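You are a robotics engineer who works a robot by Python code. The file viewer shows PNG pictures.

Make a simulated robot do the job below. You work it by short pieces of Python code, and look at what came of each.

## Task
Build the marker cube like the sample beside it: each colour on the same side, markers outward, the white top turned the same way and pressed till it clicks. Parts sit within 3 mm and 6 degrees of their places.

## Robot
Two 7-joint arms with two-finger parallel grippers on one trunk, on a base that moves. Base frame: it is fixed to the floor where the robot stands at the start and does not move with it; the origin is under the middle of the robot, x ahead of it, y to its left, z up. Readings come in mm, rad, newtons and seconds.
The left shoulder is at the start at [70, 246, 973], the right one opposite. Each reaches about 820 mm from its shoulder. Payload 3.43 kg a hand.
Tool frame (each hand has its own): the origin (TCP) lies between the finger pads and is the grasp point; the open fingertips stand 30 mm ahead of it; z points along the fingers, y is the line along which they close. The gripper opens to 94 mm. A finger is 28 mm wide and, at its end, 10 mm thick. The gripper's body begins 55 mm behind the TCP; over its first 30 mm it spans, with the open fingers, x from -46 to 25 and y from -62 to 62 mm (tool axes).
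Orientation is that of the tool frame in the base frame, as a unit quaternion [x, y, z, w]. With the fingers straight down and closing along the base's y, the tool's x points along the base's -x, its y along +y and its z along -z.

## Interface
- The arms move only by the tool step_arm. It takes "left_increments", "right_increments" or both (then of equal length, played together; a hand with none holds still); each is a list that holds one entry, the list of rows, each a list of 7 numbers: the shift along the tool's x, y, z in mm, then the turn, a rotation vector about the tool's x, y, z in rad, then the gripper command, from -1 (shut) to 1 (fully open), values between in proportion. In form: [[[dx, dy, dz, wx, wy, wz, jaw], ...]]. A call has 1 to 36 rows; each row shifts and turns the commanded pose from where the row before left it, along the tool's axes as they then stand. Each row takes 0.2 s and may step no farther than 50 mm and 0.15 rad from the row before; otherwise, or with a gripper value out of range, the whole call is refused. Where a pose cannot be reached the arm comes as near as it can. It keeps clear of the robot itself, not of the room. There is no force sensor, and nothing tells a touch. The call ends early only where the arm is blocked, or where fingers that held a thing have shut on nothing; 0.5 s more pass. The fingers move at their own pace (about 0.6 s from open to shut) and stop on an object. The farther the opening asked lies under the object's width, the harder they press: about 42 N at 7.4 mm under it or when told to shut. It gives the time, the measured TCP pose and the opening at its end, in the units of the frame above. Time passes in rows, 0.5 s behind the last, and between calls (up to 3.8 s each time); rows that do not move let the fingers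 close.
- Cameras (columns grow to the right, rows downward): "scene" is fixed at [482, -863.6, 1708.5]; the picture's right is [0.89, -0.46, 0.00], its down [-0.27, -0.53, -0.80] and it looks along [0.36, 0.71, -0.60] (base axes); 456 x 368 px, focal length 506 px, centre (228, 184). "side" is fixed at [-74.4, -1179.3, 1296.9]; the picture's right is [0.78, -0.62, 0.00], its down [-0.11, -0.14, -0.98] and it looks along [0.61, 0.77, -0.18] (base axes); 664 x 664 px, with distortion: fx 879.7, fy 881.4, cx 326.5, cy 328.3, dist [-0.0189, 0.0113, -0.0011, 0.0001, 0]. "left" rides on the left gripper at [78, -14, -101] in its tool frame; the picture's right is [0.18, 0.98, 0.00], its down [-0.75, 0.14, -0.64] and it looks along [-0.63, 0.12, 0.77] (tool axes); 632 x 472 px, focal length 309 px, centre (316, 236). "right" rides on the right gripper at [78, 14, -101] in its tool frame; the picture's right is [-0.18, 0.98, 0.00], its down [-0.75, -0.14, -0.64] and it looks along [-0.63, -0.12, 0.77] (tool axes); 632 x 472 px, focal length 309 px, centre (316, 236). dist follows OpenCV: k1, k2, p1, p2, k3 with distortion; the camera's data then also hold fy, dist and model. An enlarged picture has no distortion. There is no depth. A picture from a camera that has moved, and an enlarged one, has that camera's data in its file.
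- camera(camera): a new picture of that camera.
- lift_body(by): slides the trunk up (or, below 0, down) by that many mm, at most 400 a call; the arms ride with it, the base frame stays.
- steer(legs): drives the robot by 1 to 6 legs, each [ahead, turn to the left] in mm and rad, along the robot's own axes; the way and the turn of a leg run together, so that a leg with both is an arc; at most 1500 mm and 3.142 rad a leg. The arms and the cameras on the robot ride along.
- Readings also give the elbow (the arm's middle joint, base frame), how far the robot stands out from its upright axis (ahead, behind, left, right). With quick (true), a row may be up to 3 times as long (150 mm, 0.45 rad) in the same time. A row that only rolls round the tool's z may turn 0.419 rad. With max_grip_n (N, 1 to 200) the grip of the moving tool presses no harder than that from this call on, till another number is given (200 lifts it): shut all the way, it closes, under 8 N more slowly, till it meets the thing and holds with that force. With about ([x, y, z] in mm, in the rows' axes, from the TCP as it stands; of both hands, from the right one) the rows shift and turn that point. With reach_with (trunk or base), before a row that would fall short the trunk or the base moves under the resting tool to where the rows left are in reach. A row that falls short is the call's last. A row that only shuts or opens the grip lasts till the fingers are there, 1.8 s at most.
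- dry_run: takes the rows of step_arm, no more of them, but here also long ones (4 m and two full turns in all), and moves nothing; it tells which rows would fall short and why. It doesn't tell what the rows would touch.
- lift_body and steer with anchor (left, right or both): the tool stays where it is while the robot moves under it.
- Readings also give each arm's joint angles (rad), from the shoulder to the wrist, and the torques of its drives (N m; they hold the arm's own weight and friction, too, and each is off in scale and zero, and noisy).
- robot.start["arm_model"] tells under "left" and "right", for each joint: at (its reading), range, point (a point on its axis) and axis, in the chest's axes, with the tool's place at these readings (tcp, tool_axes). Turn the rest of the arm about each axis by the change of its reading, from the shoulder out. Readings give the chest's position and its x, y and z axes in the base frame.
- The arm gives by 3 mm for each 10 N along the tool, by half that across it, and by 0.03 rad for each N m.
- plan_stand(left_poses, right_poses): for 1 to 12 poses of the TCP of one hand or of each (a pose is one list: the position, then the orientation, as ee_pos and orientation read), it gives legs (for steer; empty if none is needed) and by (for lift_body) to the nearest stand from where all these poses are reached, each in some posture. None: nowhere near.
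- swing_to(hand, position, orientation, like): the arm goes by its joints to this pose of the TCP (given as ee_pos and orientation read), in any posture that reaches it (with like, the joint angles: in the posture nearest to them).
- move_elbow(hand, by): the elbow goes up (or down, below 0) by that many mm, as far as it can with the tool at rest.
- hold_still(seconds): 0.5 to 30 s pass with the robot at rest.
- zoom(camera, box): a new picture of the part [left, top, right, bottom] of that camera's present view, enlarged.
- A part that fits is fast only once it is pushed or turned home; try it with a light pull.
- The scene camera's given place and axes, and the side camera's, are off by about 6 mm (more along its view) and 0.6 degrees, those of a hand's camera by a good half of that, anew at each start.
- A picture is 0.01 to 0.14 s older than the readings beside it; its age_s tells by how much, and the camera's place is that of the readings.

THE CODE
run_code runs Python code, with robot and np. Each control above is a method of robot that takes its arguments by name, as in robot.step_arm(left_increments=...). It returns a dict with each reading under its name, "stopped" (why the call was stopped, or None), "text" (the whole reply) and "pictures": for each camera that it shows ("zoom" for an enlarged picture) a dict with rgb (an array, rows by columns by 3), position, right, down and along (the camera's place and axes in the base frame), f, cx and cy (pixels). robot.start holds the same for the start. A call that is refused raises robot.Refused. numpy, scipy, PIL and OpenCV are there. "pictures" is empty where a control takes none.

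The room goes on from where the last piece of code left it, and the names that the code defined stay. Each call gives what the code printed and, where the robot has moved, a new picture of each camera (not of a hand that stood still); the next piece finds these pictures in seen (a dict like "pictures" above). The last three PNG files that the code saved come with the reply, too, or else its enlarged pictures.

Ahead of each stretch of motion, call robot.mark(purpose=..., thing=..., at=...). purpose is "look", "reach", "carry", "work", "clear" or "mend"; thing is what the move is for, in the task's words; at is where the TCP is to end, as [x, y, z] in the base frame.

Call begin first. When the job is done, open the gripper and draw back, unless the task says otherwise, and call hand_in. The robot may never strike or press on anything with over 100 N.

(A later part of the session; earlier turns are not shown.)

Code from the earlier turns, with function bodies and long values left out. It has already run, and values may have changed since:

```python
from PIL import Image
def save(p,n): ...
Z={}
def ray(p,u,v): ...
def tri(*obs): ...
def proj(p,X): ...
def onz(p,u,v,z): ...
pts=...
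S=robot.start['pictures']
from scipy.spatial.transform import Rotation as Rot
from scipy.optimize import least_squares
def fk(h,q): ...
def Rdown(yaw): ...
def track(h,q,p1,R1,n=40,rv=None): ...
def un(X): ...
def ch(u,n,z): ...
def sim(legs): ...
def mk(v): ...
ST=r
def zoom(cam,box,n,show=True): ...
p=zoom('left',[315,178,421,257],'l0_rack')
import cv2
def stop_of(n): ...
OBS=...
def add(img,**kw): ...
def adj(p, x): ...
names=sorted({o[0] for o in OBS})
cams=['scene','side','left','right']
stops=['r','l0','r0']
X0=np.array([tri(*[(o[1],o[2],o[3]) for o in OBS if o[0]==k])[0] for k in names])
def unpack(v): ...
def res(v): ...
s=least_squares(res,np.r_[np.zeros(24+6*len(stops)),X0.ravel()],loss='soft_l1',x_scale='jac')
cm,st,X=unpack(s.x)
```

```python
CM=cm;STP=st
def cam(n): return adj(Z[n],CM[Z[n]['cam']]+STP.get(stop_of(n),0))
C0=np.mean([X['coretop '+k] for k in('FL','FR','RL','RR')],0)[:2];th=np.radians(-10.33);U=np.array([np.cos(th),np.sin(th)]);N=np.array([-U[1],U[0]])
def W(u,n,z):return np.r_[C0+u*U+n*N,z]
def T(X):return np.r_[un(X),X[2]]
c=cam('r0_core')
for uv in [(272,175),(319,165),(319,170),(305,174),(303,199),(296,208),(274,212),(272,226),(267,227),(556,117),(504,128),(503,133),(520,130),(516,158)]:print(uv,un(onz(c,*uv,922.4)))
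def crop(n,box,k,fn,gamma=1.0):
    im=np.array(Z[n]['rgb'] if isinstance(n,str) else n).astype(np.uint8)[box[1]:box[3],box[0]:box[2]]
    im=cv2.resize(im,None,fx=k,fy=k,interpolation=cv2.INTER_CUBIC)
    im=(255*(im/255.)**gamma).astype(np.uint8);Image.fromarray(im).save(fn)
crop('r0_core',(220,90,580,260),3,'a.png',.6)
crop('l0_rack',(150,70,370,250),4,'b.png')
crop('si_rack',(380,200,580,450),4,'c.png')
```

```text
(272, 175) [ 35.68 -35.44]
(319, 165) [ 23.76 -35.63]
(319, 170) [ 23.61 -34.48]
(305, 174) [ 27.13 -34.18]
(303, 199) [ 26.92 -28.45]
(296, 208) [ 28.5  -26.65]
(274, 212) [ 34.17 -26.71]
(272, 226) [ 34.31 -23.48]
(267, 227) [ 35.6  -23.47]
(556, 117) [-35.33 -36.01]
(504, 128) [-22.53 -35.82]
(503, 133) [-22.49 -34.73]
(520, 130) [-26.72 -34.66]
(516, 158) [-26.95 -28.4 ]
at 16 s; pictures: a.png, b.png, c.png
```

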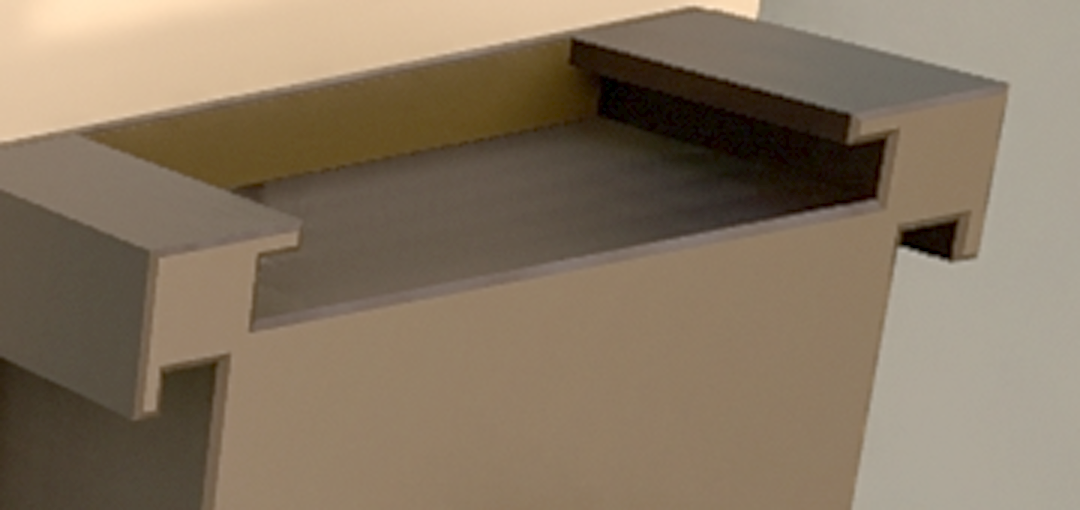

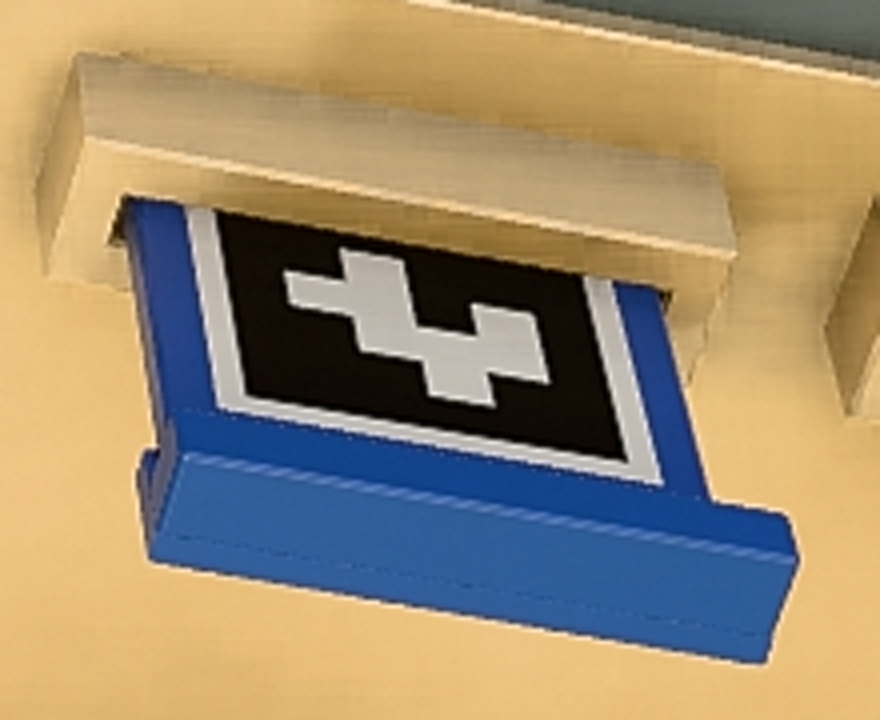

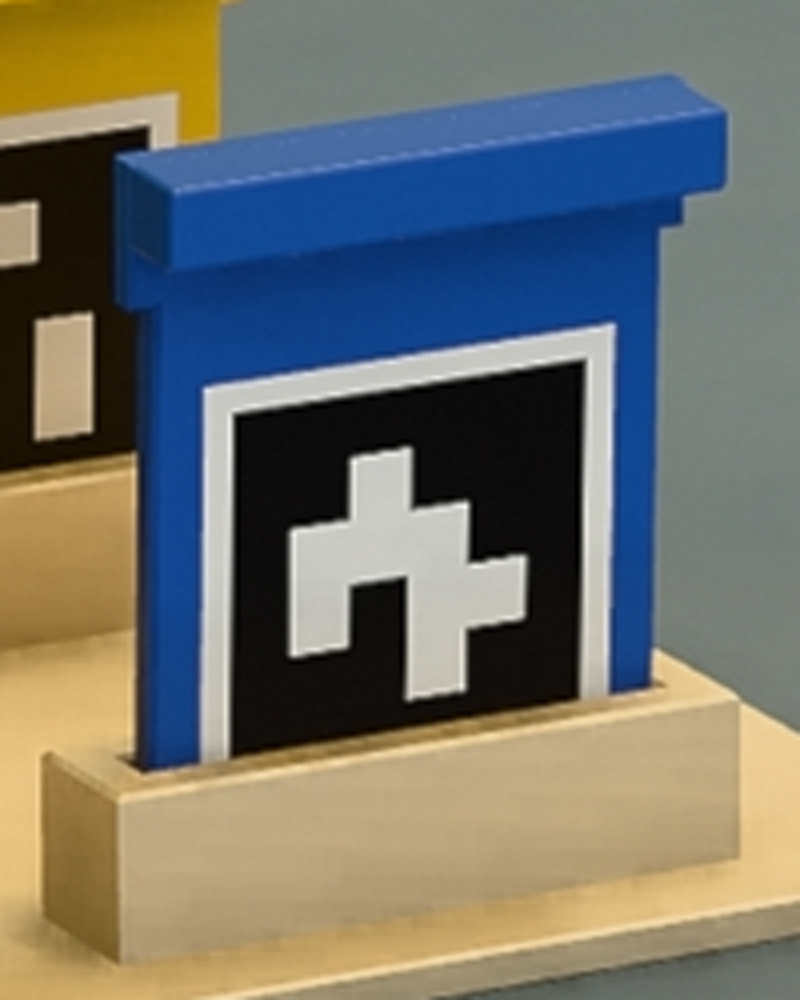

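```python
from scipy.ndimage import map_coordinates, gaussian_filter
D=dict(pw=26,pt=2,ph=74,sw=28.5,sh=14,hb=10,hh=7,mk=18.,mw=21.,mz=-41.,A=35.8,B=28.5,So=34.3,Sl=26.8,Li=23.2,ch=63.,fl=3.,tw=28.5,tht=21,tm=21.)
def loop(ps):return [(ps[i],ps[(i+1)%len(ps)]) for i in range(len(ps))]
def m_plate(d):
    pw,pt,ph,sw,sh,hb,hh,mk,mw,mz=[d[k] for k in 'pw pt ph sw sh hb hh mk mw mz'.split()]
    E=loop([(-sw,-pt,0),(sw,-pt,0),(sw,hb,0),(-sw,hb,0)])+[((-sw,hb,-hh),(sw,hb,-hh))]
    for s in(-1,1):
        E+=[((s*sw,hb,0),(s*sw,hb,-hh)),((s*sw,hb,-hh),(s*sw,pt,-hh)),((s*sw,pt,-hh),(s*sw,pt,-sh)),((s*sw,-pt,0),(s*sw,-pt,-sh)),((s*sw,-pt,-sh),(s*sw,pt,-sh))]
        for t in(-1,1):E.append(((s*pw,t*pt,-sh),(s*pw,t*pt,-ph+3)))
    for m in(mk,mw):E+=loop([(-m,pt+.1,mz-m),(m,pt+.1,mz-m),(m,pt+.1,mz+m),(-m,pt+.1,mz+m)])
    E+=loop([(-pw,-pt,-ph),(pw,-pt,-ph),(pw,pt,-ph),(-pw,pt,-ph)])
    Bx=[((-pw,-pt,-ph),(pw,pt,0)),((-sw,-pt,-sh),(sw,pt,0)),((-sw,-pt,-hh),(sw,hb,0))]
    return np.array(E,float),np.array(Bx,float)
def m_core(d):
    A,B,So,Sl,Li,h,fl=[d[k] for k in 'A B So Sl Li ch fl'.split()]
    e=[((-Sl,B,0),(Sl,B,0)),((-A,A,-h),(A,A,-h)),((A,A,0),(A,A,-h)),((-Li,A,-h+fl),(Li,A,-h+fl)),((-Sl,B,-h+fl),(Sl,B,-h+fl))]
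    bx=[((Sl,Sl,-h),(A,A,0))]
    for s in(-1,1):
        e+=[((s*A,A,0),(s*Li,A,0)),((s*Sl,So,0),(s*Sl,B,0)),((s*Sl,So,0),(s*Li,So,0)),((s*Li,A,0),(s*Li,A,-h+fl))]
        bx.append(((s*Li,So,-h),(s*A,A,0)))
    e=np.array(e,float);bx=np.array(bx,float);E=[];Bx=[[(-B,-B,-h),(B,B,0)],[(-A,-A,-h),(A,A,-h+fl)],[(-6,-6,0),(6,6,9)]]
    Rz=np.array([[0,-1,0],[1,0,0],[0,0,1.]])
    for k in range(4):
        E+=list(e);Bx+=list(np.sort(bx,1));e=e@Rz.T;bx=bx@Rz.T
    return np.array(E),np.array(Bx,float)
def m_top(d):
    w,h,m=d['tw'],d['tht'],d['tm'];sq=lambda w,z:[(-w,-w,z),(w,-w,z),(w,w,z),(-w,w,z)]
    E=loop(sq(w,0))+loop(sq(w,-h))+loop(sq(m,.1))+list(zip(sq(w,0),sq(w,-h)))
    return np.array(E,float),np.array([((-w,-w,-h),(w,w,0))],float)
MOD=dict(plate=m_plate,core=m_core,top=m_top)
def pose(v):# x y z, tilt a, tilt b (deg), yaw (deg)
    return Rot.from_euler('z',v[5],degrees=True).as_matrix()@Rot.from_rotvec(np.radians([v[3],v[4],0])).as_matrix(),np.array(v[:3],float)
def hidden(Xs,o,occ,eps=.15):
    h=np.zeros(len(Xs),bool)
    for (R,t),Bx in occ:
        a=(Xs-t)@R;b=(o-t)@R;d=b-a;d[np.abs(d)<1e-9]=1e-9
        for lo,hi in Bx:
            t1=(lo+eps-a)/d;t2=(hi-eps-a)/d
            tn=np.minimum(t1,t2).max(1);tf=np.maximum(t1,t2).min(1)
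            h|=(tf>np.maximum(tn,0))&(tn<1)
    return h
def samples(c,E,Rt,occ,step=7):
    R,t=Rt;Ew=E@R.T+t;a=proj(c,Ew[:,0]);b=proj(c,Ew[:,1]);L=np.linalg.norm(b-a,axis=1);idx=[];ss=[]
    for i in range(len(E)):
        if L[i]<8:continue
        n=int(min(60,max(1,(L[i]-6)//step)));s=(3+(np.arange(n)+.5)/n*(L[i]-6))/L[i];idx+=[i]*n;ss+=list(s)
    idx=np.array(idx);ss=np.array(ss);Xs=Ew[idx,0]*(1-ss[:,None])+Ew[idx,1]*ss[:,None];uv=proj(c,Xs);H,Wd=c['rgb'].shape[:2]
    ok=~hidden(Xs,c['position'],occ)&(uv[:,0]>6)&(uv[:,0]<Wd-6)&(uv[:,1]>6)&(uv[:,1]<H-6)
    tg=(b-a)/np.maximum(L,1e-6)[:,None]
    return idx[ok],ss[ok],uv[ok],tg[idx[ok]]
_G={}
def match(c,uv,tg,rng,thr=2.5):
    key=id(c['rgb'])
    if key not in _G:_G[key]=(gaussian_filter(255*(np.array(c['rgb'],float)/255)**.7,(.7,.7,0)),c['rgb'])
    im=_G[key][0];nr=np.stack([-tg[:,1],tg[:,0]],1);k=np.arange(-rng-1,rng+1.01,.25);al=np.arange(-2,3)
    Pp=uv[:,None,None,:]+k[None,:,None,None]*nr[:,None,None,:]+al[None,None,:,None]*tg[:,None,None,:]-.5
    pr=np.stack([map_coordinates(im[...,j],[Pp[...,1],Pp[...,0]],order=1,mode='nearest').mean(2) for j in range(3)],-1)
    g=np.linalg.norm(pr[:,6:]-pr[:,:-6],axis=2)/1.5;kk=k[3:-3]
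    pk=np.zeros_like(g,bool);pk[:,1:-1]=(g[:,1:-1]>=g[:,:-2])&(g[:,1:-1]>g[:,2:])
    sc=g*pk*np.exp(-.5*(kk/(rng*.8))**2);j=sc.argmax(1);gm=(g*pk)[np.arange(len(j)),j]
    return uv+kk[j][:,None]*nr,nr,gm>thr
def overlay(c,items,occ,fn=None,k=2,gamma=.8,box=None,mpts=None):
    im=(255*(np.array(c['rgb'],float)/255)**gamma).astype(np.uint8);im=cv2.resize(im,None,fx=k,fy=k,interpolation=cv2.INTER_CUBIC)
    for E,Rt in items:
        R,t=Rt;Ew=E@R.T+t
        for a,b in Ew:
            n=int(max(2,min(200,np.linalg.norm(proj(c,a)-proj(c,b))/3)));Xs=a+(b-a)*np.linspace(0,1,n)[:,None]
            for p in proj(c,Xs[~hidden(Xs,c['position'],occ)]):
                if np.abs(p).max()<5000:cv2.circle(im,(int(p[0]*k),int(p[1]*k)),1,(255,0,255),-1)
    if mpts is not None:
        for p in mpts:cv2.circle(im,(int(p[0]*k),int(p[1]*k)),1,(0,255,255),-1)
    if box:im=im[box[1]*k:box[3]*k,box[0]*k:box[2]*k]
    if fn:Image.fromarray(im).save(fn)
    return im
# first guesses of the plates from head corners (side and left cameras)
hc={'blue':[((423,247),(349,210)),((561,226),(196,183))],'yellow':[((316,186),(277,397)),((451,169),(131,371))],'green':[((120,213),(474,426)),((260,197),(329,400))],'red':[((217,276),None),((364,254),(412,221))]}
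for k,v in hc.items():
    for a,b in v:
        if b: x,e=tri((cam('si_rack'),*a),(cam('l0_rack'),*b));print(k,T(x),e)
for a,b in [((438.5,303.5),(307,186)),((526.5,289.5),(212,169)),((431,297),(316,191.5)),((534,280.5),(205.5,172)),((410,399),(334,133)),((564.5,374),(172,104)),((410,441),(329,112)),((564.5,414),(170,83))]:
    x,e=tri((cam('si_rack'),*a),(cam('l0_rack'),*b));print(T(x),e)
```

```text
blue [-237.5    -7.45  900.36] [0.0, 0.0]
blue [-181.5    -7.84  900.59] [0.1, 0.1]
yellow [-237.9    81.53  901.78] [0.4, 0.4]
yellow [-180.56   81.32  900.81] [0.8, 0.8]
green [-317.34   80.74  901.86] [0.7, 0.7]
green [-259.81   81.99  899.5 ] [1.6, 1.6]
red [-260.82   -7.6   900.94] [0.2, 0.2]
[-227.57    1.09  875.88] [0.3, 0.3]
[-191.57    0.86  875.96] [0.2, 0.2]
[-230.61    0.94  878.77] [0.3, 0.3]
[-188.72    0.5   879.11] [0.3, 0.3]
[-241.23   -3.02  842.99] [0.1, 0.1]
[-177.83   -2.99  842.61] [0.1, 0.1]
[-241.4    -2.56  827.16] [0.3, 0.3]
[-177.98   -2.9   827.3 ] [0.3, 0.3]
at 16 s; pictures: none, as the robot has not moved
```

```python
yaw0=np.degrees(th)
PAR={'D':np.array(list(D.values()),float)};DK=list(D.keys());PAR['D'][DK.index('mz')]=-43
PRI={};
def setp(k,v,sig,mean=None):PAR[k]=np.array(v,float);PRI[k]=(np.array(v if mean is None else mean,float),np.array(sig,float)*np.ones(len(v)))
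setp('D',PAR['D'],1.0)
for c_ in cams:setp('cam_'+c_,np.r_[CM[c_][:3],np.degrees(CM[c_][3:])],np.array([4,4,7,.4,.4,.4])*(1 if c_ in('scene','side') else .55),np.zeros(6))
for s_ in stops:setp('st_'+s_,np.r_[STP[s_][:3],np.degrees(STP[s_][3:])],[.8,.8,.8,.1,.1,.1],np.zeros(6))
KIND={}
def obj(n,kind,v,sig=(5,5,5,2,2,3)):KIND[n]=kind;setp(n,v,sig)
obj('core','core',np.r_[W(0,0,922.4),0,0,yaw0],(5,5,5,.01,.01,3))
obj('score','core',np.r_[np.mean([X['stop '+k] for k in('FL','FR','RL','RR')],0)[:2],922.4,0,0,yaw0],(5,5,5,.01,.01,3))
obj('stop','top',np.r_[PAR['score'][:2],944.9,0,0,yaw0],(5,5,5,.01,.01,3))
obj('top','top',np.r_[np.mean([X['top '+k] for k in('FL','FR','RL','RR')],0),0,0,-28.4],(5,5,5,.01,.01,3))
for k,(a,b) in dict(blue=(-209.6,2.7),red=(-289.3,2.7),yellow=(-209.3,91.5),green=(-288.8,91.5)).items():obj(k,'plate',np.r_[W(a,b,901),0,0,yaw0+180])
obj('syellow','plate',np.r_[PAR['score'][:2]-31.4*N,936.6,0,0,yaw0+180]);obj('sgreen','plate',np.r_[PAR['score'][:2]-31.4*U,936.6,0,0,yaw0+90])
obj('sred','plate',np.r_[PAR['score'][:2]+31.4*N,936.6,0,0,yaw0]);obj('sblue','plate',np.r_[PAR['score'][:2]+31.4*U,936.6,0,0,yaw0-90])
def cam(n,par=None):
    par=par or PAR;x=par['cam_'+Z[n]['cam']]+par.get('st_'+stop_of(n),0);return adj(Z[n],np.r_[x[:3],np.radians(x[3:])])
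def models(par):d=dict(zip(DK,par['D']));return {k:f(d) for k,f in MOD.items()}
def opose(o,par,n=None):
    return pose(par[o])
VIEW={};MASK={};MATCH={}
def do_match(n,rng):
    c=cam(n);M=models(PAR);occ=[(opose(o,PAR,n),M[KIND[o]][1]) for o in VIEW[n]];out=[]
    for o in VIEW[n]:
        oc=list(occ)
        if o in('blue','red','green','yellow'):
            oc+=[(pose(np.r_[PAR[q][:3],0,0,yaw0]),np.array([[(-32,-7,-80),(32,7,-57)]],float)) for q in VIEW[n] if q in('blue','red','green','yellow')]
        idx,ss,uv,tg=samples(c,M[KIND[o]][0],opose(o,PAR,n),oc)
        if n in MASK and len(uv):
            ok=~MASK[n][uv[:,1].astype(int),uv[:,0].astype(int)];idx,uv,tg=idx[ok],uv[ok],tg[ok]
        if not len(uv):continue
        m,nr,ok=match(c,uv,tg,rng);out.append((o,idx[ok],m[ok]))
    MATCH[n]=out
def vres(n,par,M):
    c=cam(n,par);o_=[]
    for o,idx,m in MATCH[n]:
        R,t=opose(o,par,n);Ew=M[KIND[o]][0]@R.T+t;a=proj(c,Ew[:,0]);b=proj(c,Ew[:,1]);tg=(b-a)/np.maximum(np.linalg.norm(b-a,axis=1),1e-6)[:,None]
        d=m-a[idx];o_.append(d[:,1]*tg[idx,0]-d[:,0]*tg[idx,1])
    return np.concatenate(o_) if o_ else np.zeros(0)
def fit(views,free,rngs=(5,3,2.5),pts=True,verbose=True,rematch=None):
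    sz=[len(PAR[k]) for k in free];cs=np.r_[0,np.cumsum(sz)]
    def mkpar(v):p=dict(PAR);p.update({k:v[cs[i]:cs[i+1]] for i,k in enumerate(free)});return p
    pob=[o for o in OBS if 'pt_'+o[0] in PAR and o[1] in views] if pts else []
    def f(v):
        p=mkpar(v);M=models(p);r=np.concatenate([vres(n,p,M) for n in views])
        r=np.sign(r)*np.sqrt(np.log1p((r/.7)**2))*.5
        cc={n:cam(n,p) for n in {o[1] for o in pob}}
        rp=[(proj(cc[n],p['pt_'+k])-[u,w])/1.0 for k,n,u,w in pob]
        return np.concatenate([r]+rp+[(p[k]-PRI[k][0])/PRI[k][1] for k in free])
    for g in rngs:
        for n in (views if rematch is None else rematch):do_match(n,g)
        s=least_squares(f,np.concatenate([PAR[k] for k in free]),x_scale='jac',max_nfev=12);PAR.update(mkpar(s.x))
    cov=np.linalg.pinv(s.jac.T@s.jac);sd=np.sqrt(np.diag(cov));M=models(PAR)
    if verbose:
        print(' '.join('%s:%d/%.2f'%(n,len(vres(n,PAR,M)),np.median(np.abs(vres(n,PAR,M)))) for n in views))
        for i,k in enumerate(free):
            if k=='D':print({a:round(float(b),2) for a,b in zip(DK,PAR[k])})
            elif k in KIND:print(k,T(PAR[k]),PAR[k][3:]-[0,0,yaw0],'+-',sd[cs[i]:cs[i+1]])
            elif not k.startswith('pt_'):print(k,PAR[k],'+-',sd[cs[i]:cs[i+1]])
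def show(n,fn=None,k=2,box=None,objs=None):
    M=models(PAR);ob=objs or VIEW[n]
    return overlay(cam(n),[(M[KIND[o]][0],opose(o,PAR,n)) for o in ob],[(opose(o,PAR,n),M[KIND[o]][1]) for o in ob],fn or 'o_'+n+'.png',k=k,box=box)
PL=['blue','red','green','yellow'];SA=['score','stop','syellow','sgreen','sred','sblue']
for n in['sc_rack','si_rack','l0_rack','r0_rack']:VIEW[n]=PL
for n in['sc_core','si_core','l0_core','r0_core']:VIEW[n]=['core']
for n in['sc_samp','si_samp','l0_samp']:VIEW[n]=SA+['top']
VIEW['r0_samp']=SA;VIEW['r0_top']=['top']
for k in names:
    if k.split()[0] in('rack','core','samp'):setp('pt_'+k,X[k],20)
import time;t0=time.time()
fit(list(VIEW),PL+SA,rngs=(7,4),verbose=False)
fit(list(VIEW),[k for k in PAR if k!='st_r'],rngs=(3,2.5));print(time.time()-t0)
show('si_rack');show('r0_core');show('si_samp')
```

```text
sc_rack:393/0.28 si_rack:638/0.24 l0_rack:578/0.22 r0_rack:349/0.22 sc_core:207/0.26 si_core:396/0.21 l0_core:335/0.21 r0_core:427/0.21 sc_samp:505/0.28 si_samp:919/0.25 l0_samp:895/0.26 r0_samp:549/0.23 r0_top:219/0.27
{'pw': 25.64, 'pt': 1.91, 'ph': 73.06, 'sw': 28.33, 'sh': 13.7, 'hb': 9.91, 'hh': 7.31, 'mk': 17.94, 'mw': 21.1, 'mz': -42.65, 'A': 35.88, 'B': 28.97, 'So': 33.75, 'Sl': 26.29, 'Li': 22.9, 'ch': 63.05, 'fl': 3.88, 'tw': 28.84, 'tht': 21.36, 'tm': 21.43}
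cam_scene [-2.57 -3.63 -0.93 -0.01 -0.01 -0.26] +- [1.74 1.55 2.81 0.06 0.08 0.07]
cam_side [-0.71 -3.94  0.26 -0.65  0.02  0.18] +- [2.46 1.72 3.73 0.05 0.09 0.04]
cam_left [-0.08  1.16  1.05  0.23 -0.16 -0.27] +- [1.23 1.21 1.71 0.1  0.11 0.11]
cam_right [-0.37 -0.83 -0.69  0.05  0.05 -0.08] +- [1.28 1.32 1.6  0.1  0.11 0.11]
st_l0 [-0.01  0.15  0.05  0.05 -0.03 -0.06] +- [0.76 0.76 0.79 0.09 0.09 0.09]
st_r0 [-0.05 -0.11 -0.03  0.01  0.01 -0.02] +- [0.76 0.77 0.79 0.09 0.09 0.09]
core [  0.23  -0.58 921.53] [ 0.    0.   -0.01] +- [1.09 1.13 1.18 0.01 0.01 0.1 ]
score [239.78 -30.41 921.24] [-0.   -0.   -0.01] +- [1.17 1.2  1.19 0.01 0.01 0.11]
stop [239.62 -30.5  944.75] [ 0.    0.   -0.01] +- [1.17 1.19 1.18 0.01 0.01 0.13]
top [381.45  41.1  844.13] [  0.    -0.   -18.17] +- [1.39 1.33 1.31 0.01 0.01 0.15]
blue [-209.24    1.36  900.06] [ -2.38  -0.07 179.97] +- [1.24 1.18 1.2  0.14 0.13 0.15]
red [-289.1     1.25  900.23] [ -2.52  -0.02 179.96] +- [1.35 1.22 1.21 0.21 0.15 0.22]
yellow [-209.26   91.3   899.87] [ -2.33  -0.1  179.99] +- [1.29 1.24 1.21 0.17 0.16 0.17]
green [-289.05   91.14  899.94] [ -2.45  -0.08 180.04] +- [1.38 1.28 1.22 0.18 0.15 0.2 ]
syellow [239.8  -61.94 935.73] [  0.03  -0.02 180.09] +- [1.16 1.19 1.18 0.09 0.12 0.15]
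sgreen [208.36 -30.33 935.65] [ 0.04  0.03 89.97] +- [1.14 1.18 1.18 0.11 0.13 0.16]
sred [239.82   0.92 935.58] [-0.54  0.24  0.08] +- [1.2  1.21 1.24 1.77 0.54 0.37]
sblue [270.96 -30.41 935.86] [ -0.55   0.11 -89.99] +- [1.2  1.22 1.22 1.47 0.44 0.23]
21.38014841079712
at 16 s; pictures: o_si_rack.png, o_r0_core.png, o_si_samp.png
```

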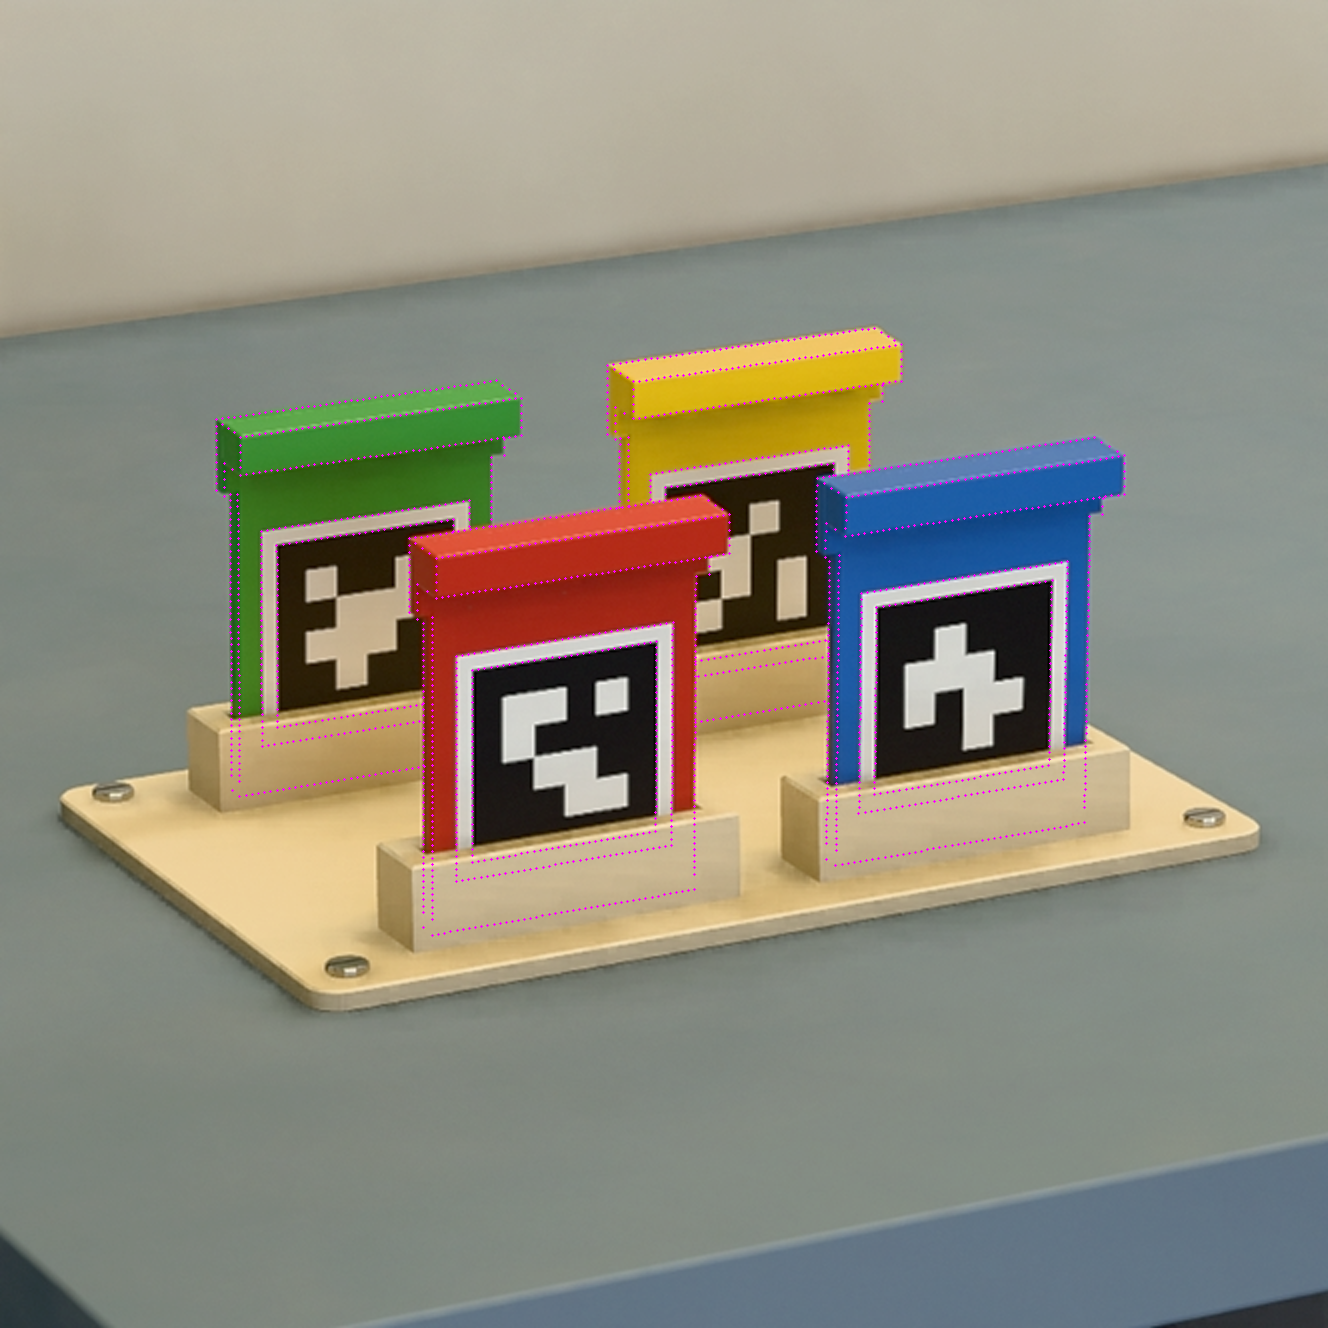

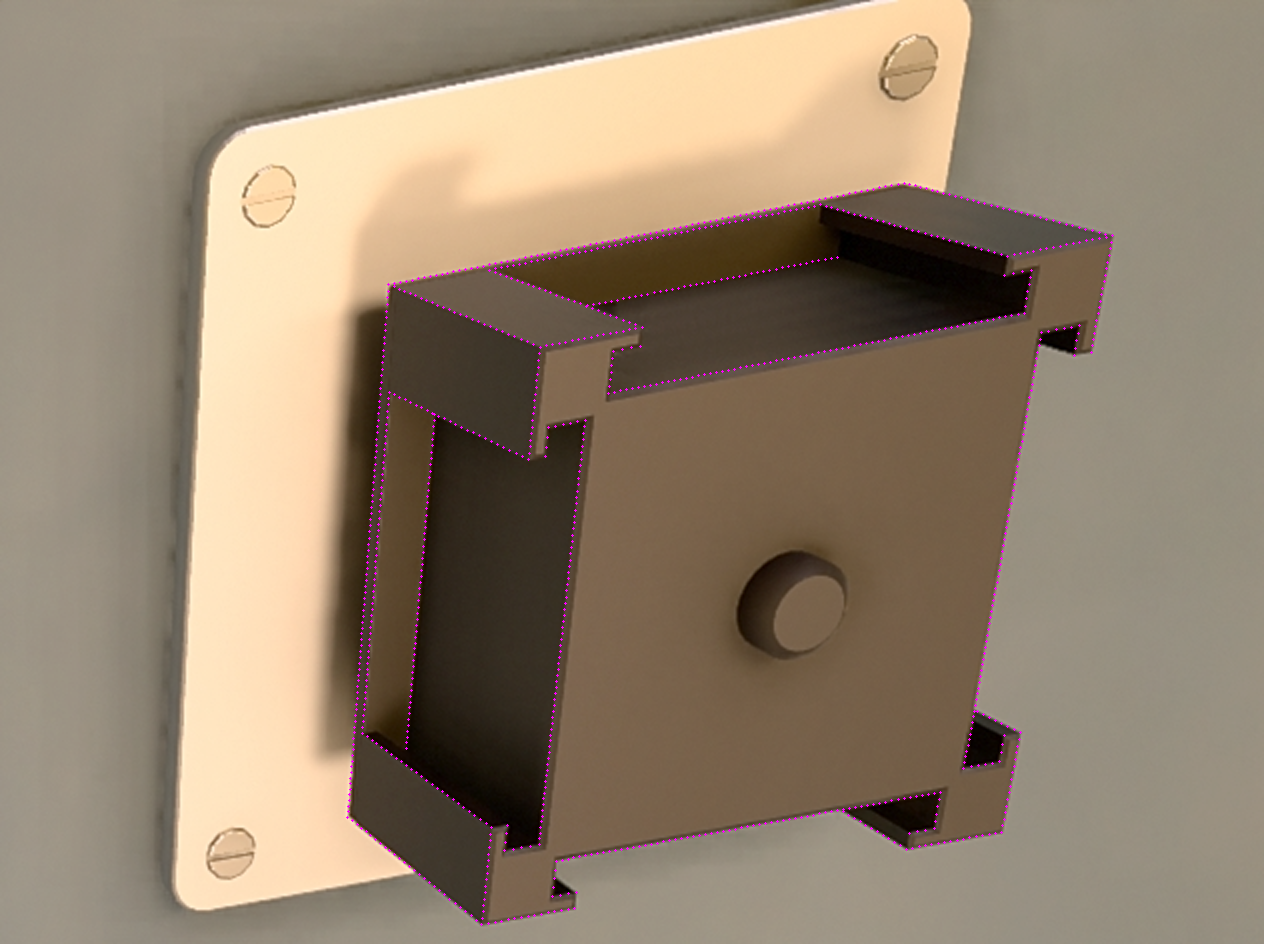

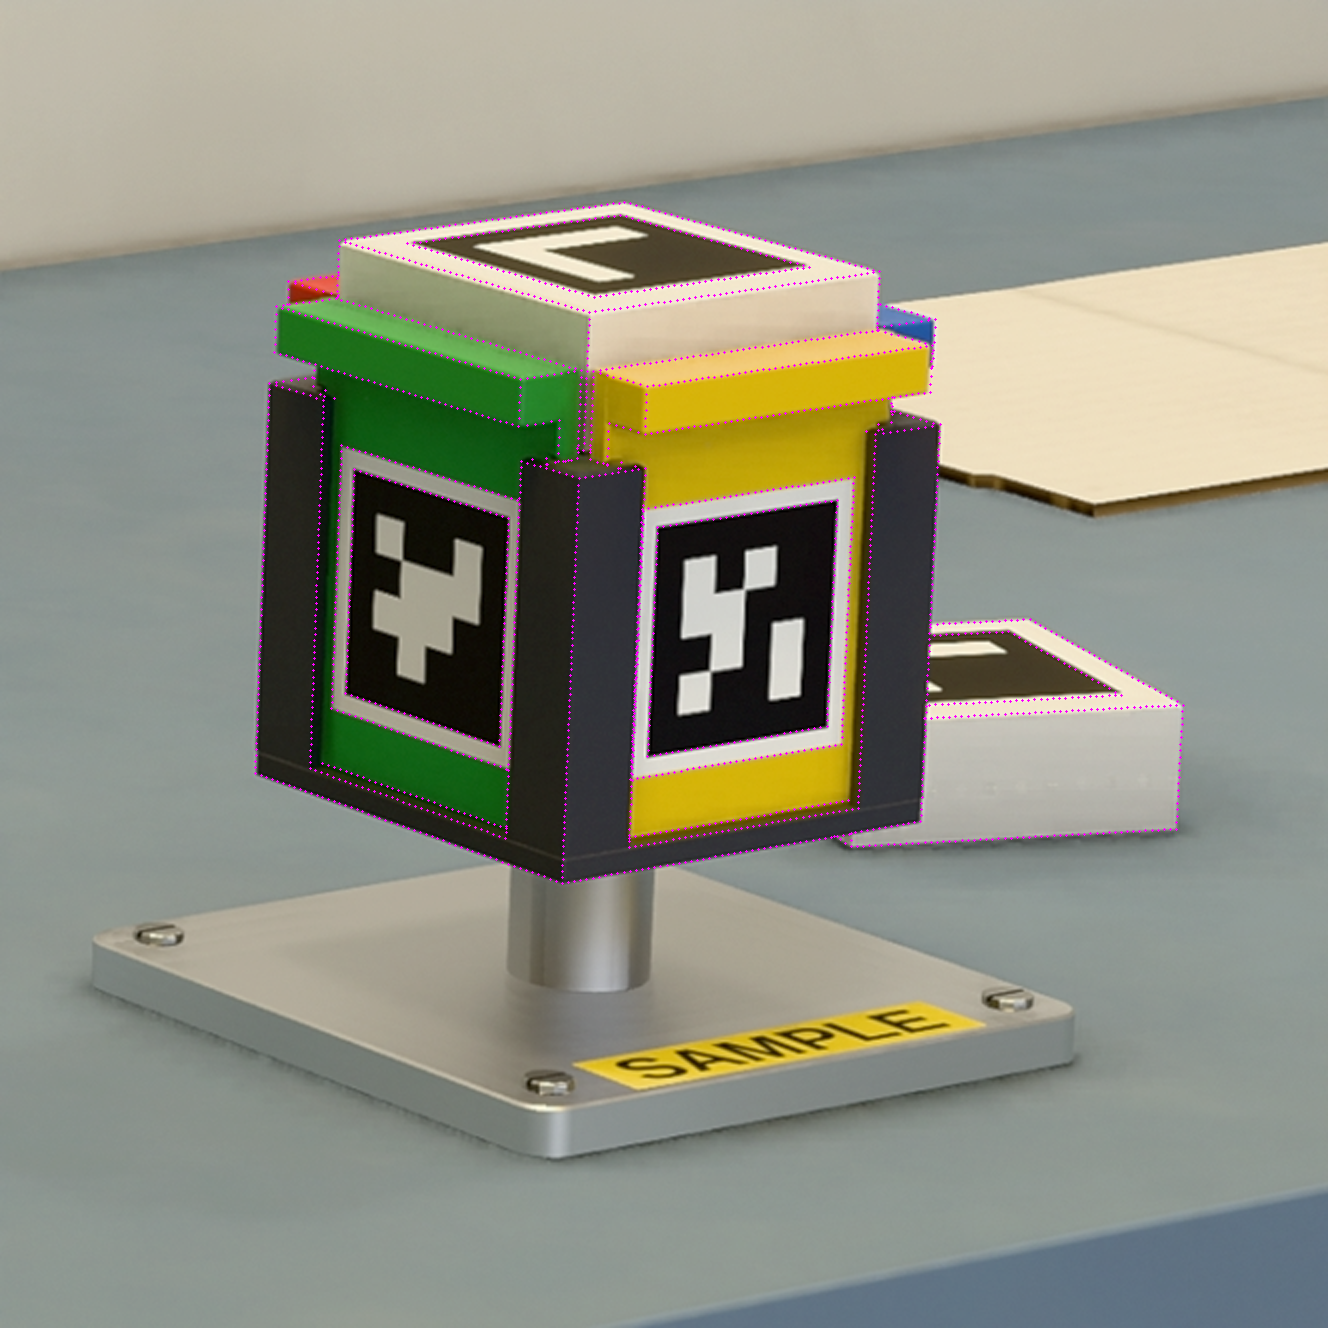

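```python
from scipy.interpolate import CubicSpline
def rd(r,h):return np.array(r[h+'_ee_pos'],float),Rot.from_quat(r[h+'_orientation']).as_matrix()
def fkw(r,h):
    p,R,_,_=fk(h,r[h+'_joint angles']);A=np.array(r['chest axes']).T;return A@p+r['chest position'],A@R
CMD={h:[(rd(ST,h)[0]+fkw(ST,h)[0])/2,Rdown(np.radians(80.3)),1.0] for h in('left','right')}
def jaw(w):return float(np.clip(w/47.-1,-1,1))
def RY(psi):return Rdown(th+np.pi/2+np.radians(psi))
def rel(R,R0):
    v=np.degrees(Rot.from_matrix(R@R0.T).as_rotvec());return np.array([v[:2]@U,v[:2]@N,v[2]])
def rows_of(h,seq):
    p,R,_=CMD[h];out=[]
    for p1,R1,j in seq:
        out.append([float(x) for x in np.r_[R.T@(p1-p),Rot.from_matrix(R.T@R1).as_rotvec(),j]]);p,R=p1,R1
    return out
def path(h,way,R1=None,j1=None,turn=None,v=40,w=.14,rad=40,rw=(0,1),jw=(0,1),ease=.25,n=None):
    p0,R0,j0=CMD[h];R1=R0 if R1 is None else R1;j1=j0 if j1 is None else j1
    Wp=[p0]+[np.array(x,float) for x in way];Q=[Wp[0]]
    for i in range(1,len(Wp)-1):
        a,b,c=Wp[i-1:i+2];la,lc=np.linalg.norm(a-b),np.linalg.norm(c-b);k=min(rad,la*.5,lc*.5);A=b+(a-b)/la*k;Cc=b+(c-b)/lc*k
        Q+=[(1-t)**2*A+2*t*(1-t)*b+t*t*Cc for t in np.linspace(0,1,12)]
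    Q=np.array(Q+[Wp[-1]]);L=np.r_[0,np.cumsum(np.linalg.norm(np.diff(Q,axis=0),axis=1)+1e-9)]
    tz=np.radians(turn or 0);rest=Rot.from_matrix(R1@(Rot.from_euler('z',tz).as_matrix()@R0).T).as_rotvec()
    for m in ([n] if n else range(1,80)):
        t=(np.arange(m)+.5)/m;sp=np.minimum(1,np.minimum(t,1-t)/ease+.15);s=np.cumsum(sp)/sp.sum()
        sr=np.clip((s-rw[0])/(rw[1]-rw[0]),0,1)
        if np.diff(np.r_[0,s]).max()*L[-1]<=v and np.diff(np.r_[0,sr]).max()*(abs(tz)+np.linalg.norm(rest))<=w:break
    sj=np.clip((s-jw[0])/(jw[1]-jw[0]),0,1)
    return [(np.array([np.interp(a*L[-1],L,Q[:,k]) for k in range(3)]),Rot.from_rotvec(rest*b).as_matrix()@Rot.from_euler('z',tz*b).as_matrix()@R0,j0+(j1-j0)*c) for a,b,c in zip(s,sr,sj)]
LOG=[]
def report(h,r):
    p,R=rd(r,h);pf,Rf=fkw(r,h);pc,Rc,_=CMD[h]
    print('t',r['t'],'stopped',r['stopped'],'cmd',T(pc),'read-cmd',T(p)-T(pc),rel(R,Rc),'fk-cmd',T(pf)-T(pc),rel(Rf,Rc),'w',r[h+'_gripper_width'])
    print('  q',r[h+'_joint angles'],'tau',r[h+'_joint torques'],{k:v for k,v in r.items() if k not in robot.start})
def go(h,seq,**kw):
    global LAST
    r=robot.step_arm(**{h+'_increments':[rows_of(h,seq)]},**kw);CMD[h]=list(seq[-1]);LAST=r;LOG.append((h,list(CMD[h]),{k:v for k,v in r.items() if k!='pictures'}));report(h,r);return r
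def dry(h,seq):print(len(seq),robot.dry_run(**{h+'_increments':[rows_of(h,seq)]})['text'])
def grasp_pt(o):
    R,t=pose(PAR[o]);return t+R@[0,4,-3.5]+[0,0,3.5+30-10.5]
print(CMD['left'][0],rd(ST,'left')[0],fkw(ST,'left')[0])
g=grasp_pt('yellow');print(T(g))
seq=path('left',[g+[0,0,110],g+[0,0,35]],RY(90),jaw(34),turn=90,v=45,rw=(0,.9))
dry('left',seq)
robot.mark(purpose='reach',thing='yellow plate',at=g.tolist())
r=go('left',seq)
```

```text
[ 878.6  -361.54 1334.7 ] [ 879.5 -361.4 1334.2] [ 877.69 -361.68 1335.2 ]
[-209.27   87.45  919.21]
16 every row is in reach
t 19.8 stopped None cmd [-209.27   87.45  954.21] read-cmd [0.02 0.6  1.59] [-0.24  0.09  0.12] fk-cmd [-0.78  1.64  2.58] [-0.14 -0.02  0.18] w 34.2
  q [1.805, 0.583, 1.147, 1.079, 1.37, 1.696, -1.665] tau [26.5, -0.98, 6.36, -2.89, -0.03, -0.05, -0.06] {"left joints allow a turn about the tool's z of": [1.222, -4.712]}
at 20 s; pictures: scene, left, side
```

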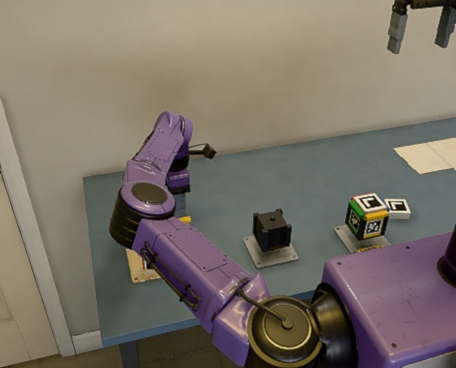

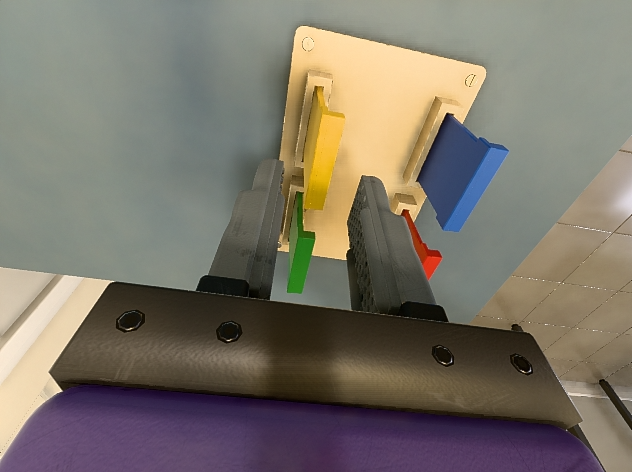

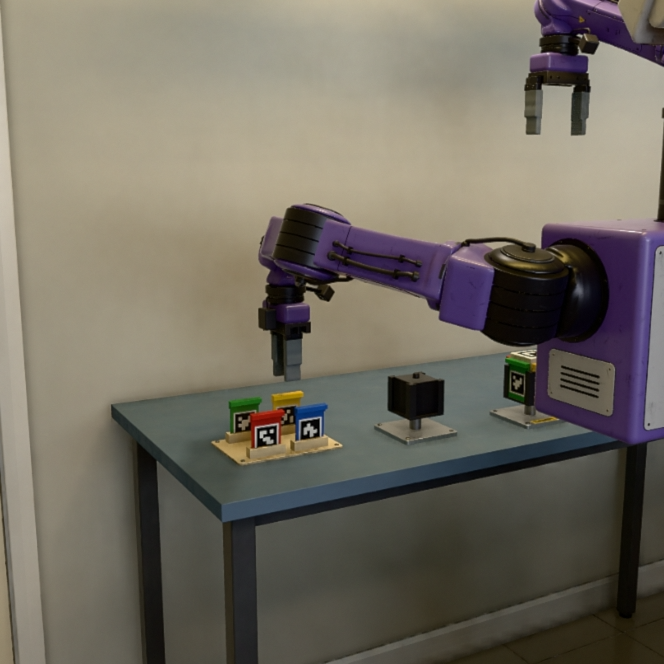

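```python
HAND={'l0':ST,'r0':ST,'l1':LAST}
def newstop(s):setp('st_'+s,np.zeros(6),[.8,.8,.8,.1,.1,.1]);HAND[s]=LAST
newstop('l1')
zoom('left',[220,15,520,239],'l1_rack');zoom('left',[255,120,405,232],'l1_fing');zoom('side',[232,325,342,435],'si_f1')
VIEW['l1_rack']=['yellow','blue']
def polymask(n,polys,full=None):
    m=np.zeros(Z[n]['rgb'].shape[:2],np.uint8);p=Z[n]
    for pl in polys:
        pl=np.array(pl,float)
        if full:pl=(pl-[316,236])*p['f']/309.3+[p['cx'],p['cy']]
        cv2.fillPoly(m,[pl.astype(np.int32)],1)
    MASK[n]=m>0
polymask('l1_rack',[[(255,155),(287,155),(280,300),(200,300)],[(355,172),(388,172),(440,310),(345,310)]],True)
print(proj(cam('l1_rack'),PAR['pt_rack RR']),proj(cam('l1_rack'),PAR['pt_rack FR']))
show('l1_rack')
```

```text
[188.22  53.49] [531.59 131.79]
at 20 s; pictures: l1_fing.png, si_f1.png, o_l1_rack.png
```

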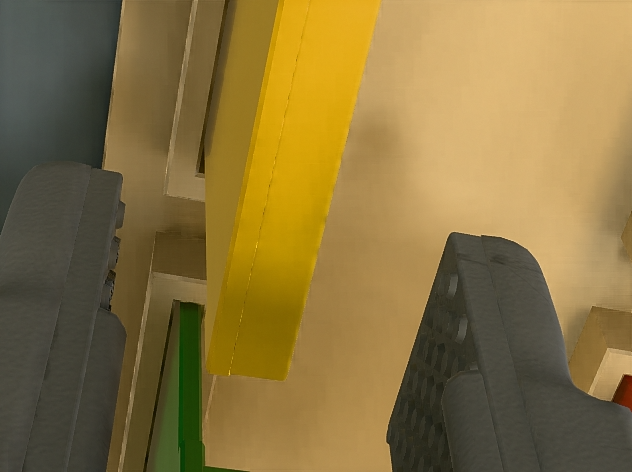

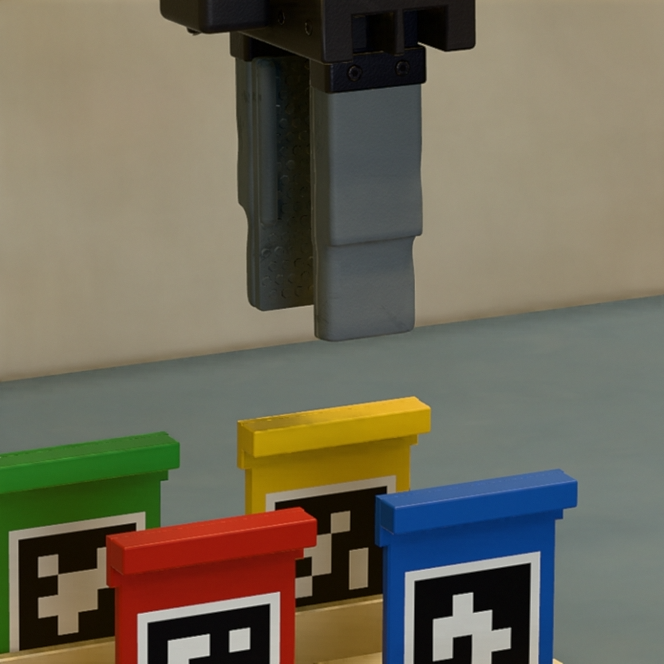

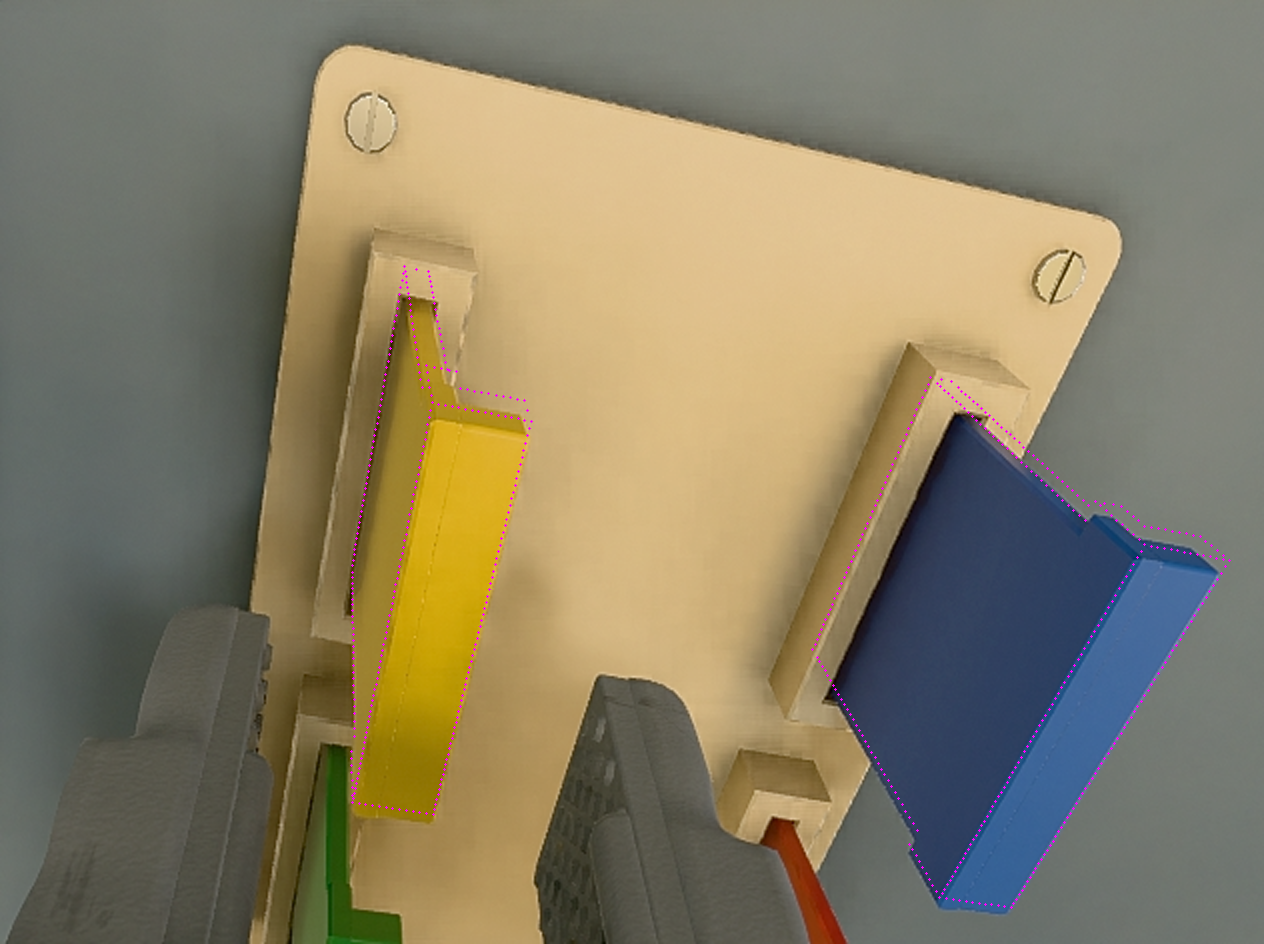

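```python
add('l1_rack',rack_RR=(185.5,61),rack_FR=(530,138))
PRI['st_l1']=(np.zeros(6),np.array([3,3,3,.3,.3,.3]))
fit(['l1_rack'],['st_l1'],rngs=(10,6,3))
PRI['st_l1']=(np.zeros(6),np.array([.8,.8,.8,.1,.1,.1]))
fit(list(VIEW),[k for k in PAR if k not in['st_r']],rngs=(2.5,))
def intool(c,p,R):return R.T@(c['position']-p),R.T@np.stack([c['right'],c['down'],c['along']],1)
for r_,c_ in [(robot.start,S['left']),(ST,Z['l0_rack']),(LAST,Z['l1_rack'])]:
    a,b=intool(c_,*rd(r_,'left'));a2,b2=intool(c_,*fkw(r_,'left'));print(a,a2,np.degrees(Rot.from_matrix(b).as_rotvec()),np.degrees(Rot.from_matrix(b2).as_rotvec()))
def m_fing(w):
    E=[];Bx=[]
    for s in(-1,1):
        q=[(-14,s*w/2),(14,s*w/2),(14,s*(w/2+10)),(-14,s*(w/2+10))]
        E+=loop([(a,b,30) for a,b in q])+[((a,b,30),(a,b,0)) for a,b in q];Bx.append(np.sort([(-14,s*w/2,-50),(14,s*(w/2+10),30)],0))
    return np.array(E,float),np.array(Bx,float)
p,R=rd(LAST,'left');E,Bx=m_fing(34.2)
for n in['si_f1','l1_fing']:overlay(cam(n),[(E,(R,p))],[((R,p),Bx)],'o_'+n+'.png')
```

```text
l1_rack:196/0.29
st_l1 [ 0.02 -1.37 -1.74 -0.06 -0.01  0.14] +- [0.36 0.41 0.23 0.12 0.11 0.07]
sc_rack:393/0.26 si_rack:637/0.23 l0_rack:579/0.22 r0_rack:347/0.23 sc_core:207/0.24 si_core:395/0.25 l0_core:334/0.23 r0_core:425/0.24 sc_samp:506/0.25 si_samp:919/0.25 l0_samp:896/0.26 r0_samp:549/0.24 r0_top:219/0.25 l1_rack:196/0.25
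{'pw': 25.65, 'pt': 1.91, 'ph': 73.14, 'sw': 28.34, 'sh': 13.74, 'hb': 9.92, 'hh': 7.33, 'mk': 17.96, 'mw': 21.13, 'mz': -42.7, 'A': 35.92, 'B': 29.0, 'So': 33.75, 'Sl': 26.32, 'Li': 22.93, 'ch': 63.13, 'fl': 3.91, 'tw': 28.86, 'tht': 21.41, 'tm': 21.45}
cam_scene [-2.35 -3.31 -2.84 -0.01 -0.04 -0.29] +- [1.49 1.49 1.9  0.06 0.08 0.06]
cam_side [-0.26 -3.57 -2.32 -0.64 -0.01  0.17] +- [2.11 1.69 2.4  0.05 0.09 0.04]
cam_left [ 0.31  0.75 -0.06  0.22 -0.15 -0.26] +- [0.82 0.96 1.17 0.09 0.1  0.1 ]
cam_right [-0.35 -0.87 -1.32  0.05  0.07 -0.1 ] +- [1.17 1.25 1.41 0.1  0.11 0.11]
st_l0 [ 0.05  0.22  0.23  0.05 -0.01 -0.09] +- [0.72 0.68 0.72 0.08 0.08 0.08]
st_r0 [-0.05 -0.11 -0.06  0.01  0.01 -0.02] +- [0.76 0.76 0.78 0.09 0.09 0.09]
core [ -0.23  -1.   921.48] [0.   0.   0.01] +- [0.8  0.79 1.13 0.01 0.01 0.1 ]
score [239.61 -30.72 921.24] [-0.   -0.    0.03] +- [1.01 0.99 1.15 0.01 0.01 0.11]
stop [239.43 -30.84 944.78] [0.   0.   0.02] +- [1.01 0.99 1.15 0.01 0.01 0.13]
top [381.33  40.89 844.1 ] [  0.    -0.   -18.13] +- [1.24 1.18 1.24 0.01 0.01 0.14]
blue [-209.96    0.86  899.93] [ -2.35  -0.04 180.  ] +- [0.74 0.74 1.14 0.13 0.11 0.14]
red [-289.89    0.67  900.11] [ -2.51  -0.03 180.04] +- [0.77 0.76 1.15 0.2  0.15 0.21]
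yellow [-210.03   90.85  899.79] [ -2.42  -0.13 180.02] +- [0.8  0.8  1.15 0.14 0.14 0.14]
green [-289.93   90.7   899.81] [ -2.44  -0.07 180.06] +- [0.82 0.82 1.16 0.18 0.14 0.2 ]
syellow [239.64 -62.3  935.73] [  0.03  -0.02 180.13] +- [1.   0.98 1.14 0.09 0.12 0.14]
sgreen [208.15 -30.69 935.65] [ 0.05  0.03 90.  ] +- [0.97 0.96 1.14 0.1  0.13 0.15]
sred [239.57   0.63 935.6 ] [-0.47  0.17  0.05] +- [1.04 1.01 1.2  1.76 0.53 0.37]
sblue [270.8  -30.76 935.85] [ -0.5    0.1  -89.96] +- [1.05 1.03 1.19 1.45 0.44 0.23]
st_l1 [-0.01 -0.12 -0.24 -0.   -0.02  0.04] +- [0.73 0.69 0.71 0.09 0.09 0.08]
[ 76.87 -14.95 -98.2 ] [ 76.43 -14.52 -98.12] [-33.21 -27.45  75.79] [-33.2  -27.49  75.87]
[ 78.   -13.93 -99.2 ] [ 77.2  -15.8  -98.35] [-33.22 -27.61  75.93] [-33.23 -27.43  76.09]
[ 77.92 -16.8  -99.3 ] [ 78.95 -15.86 -98.12] [-33.13 -27.65  75.87] [-33.29 -27.7   75.93]
at 20 s; pictures: o_si_f1.png, o_l1_fing.png
```

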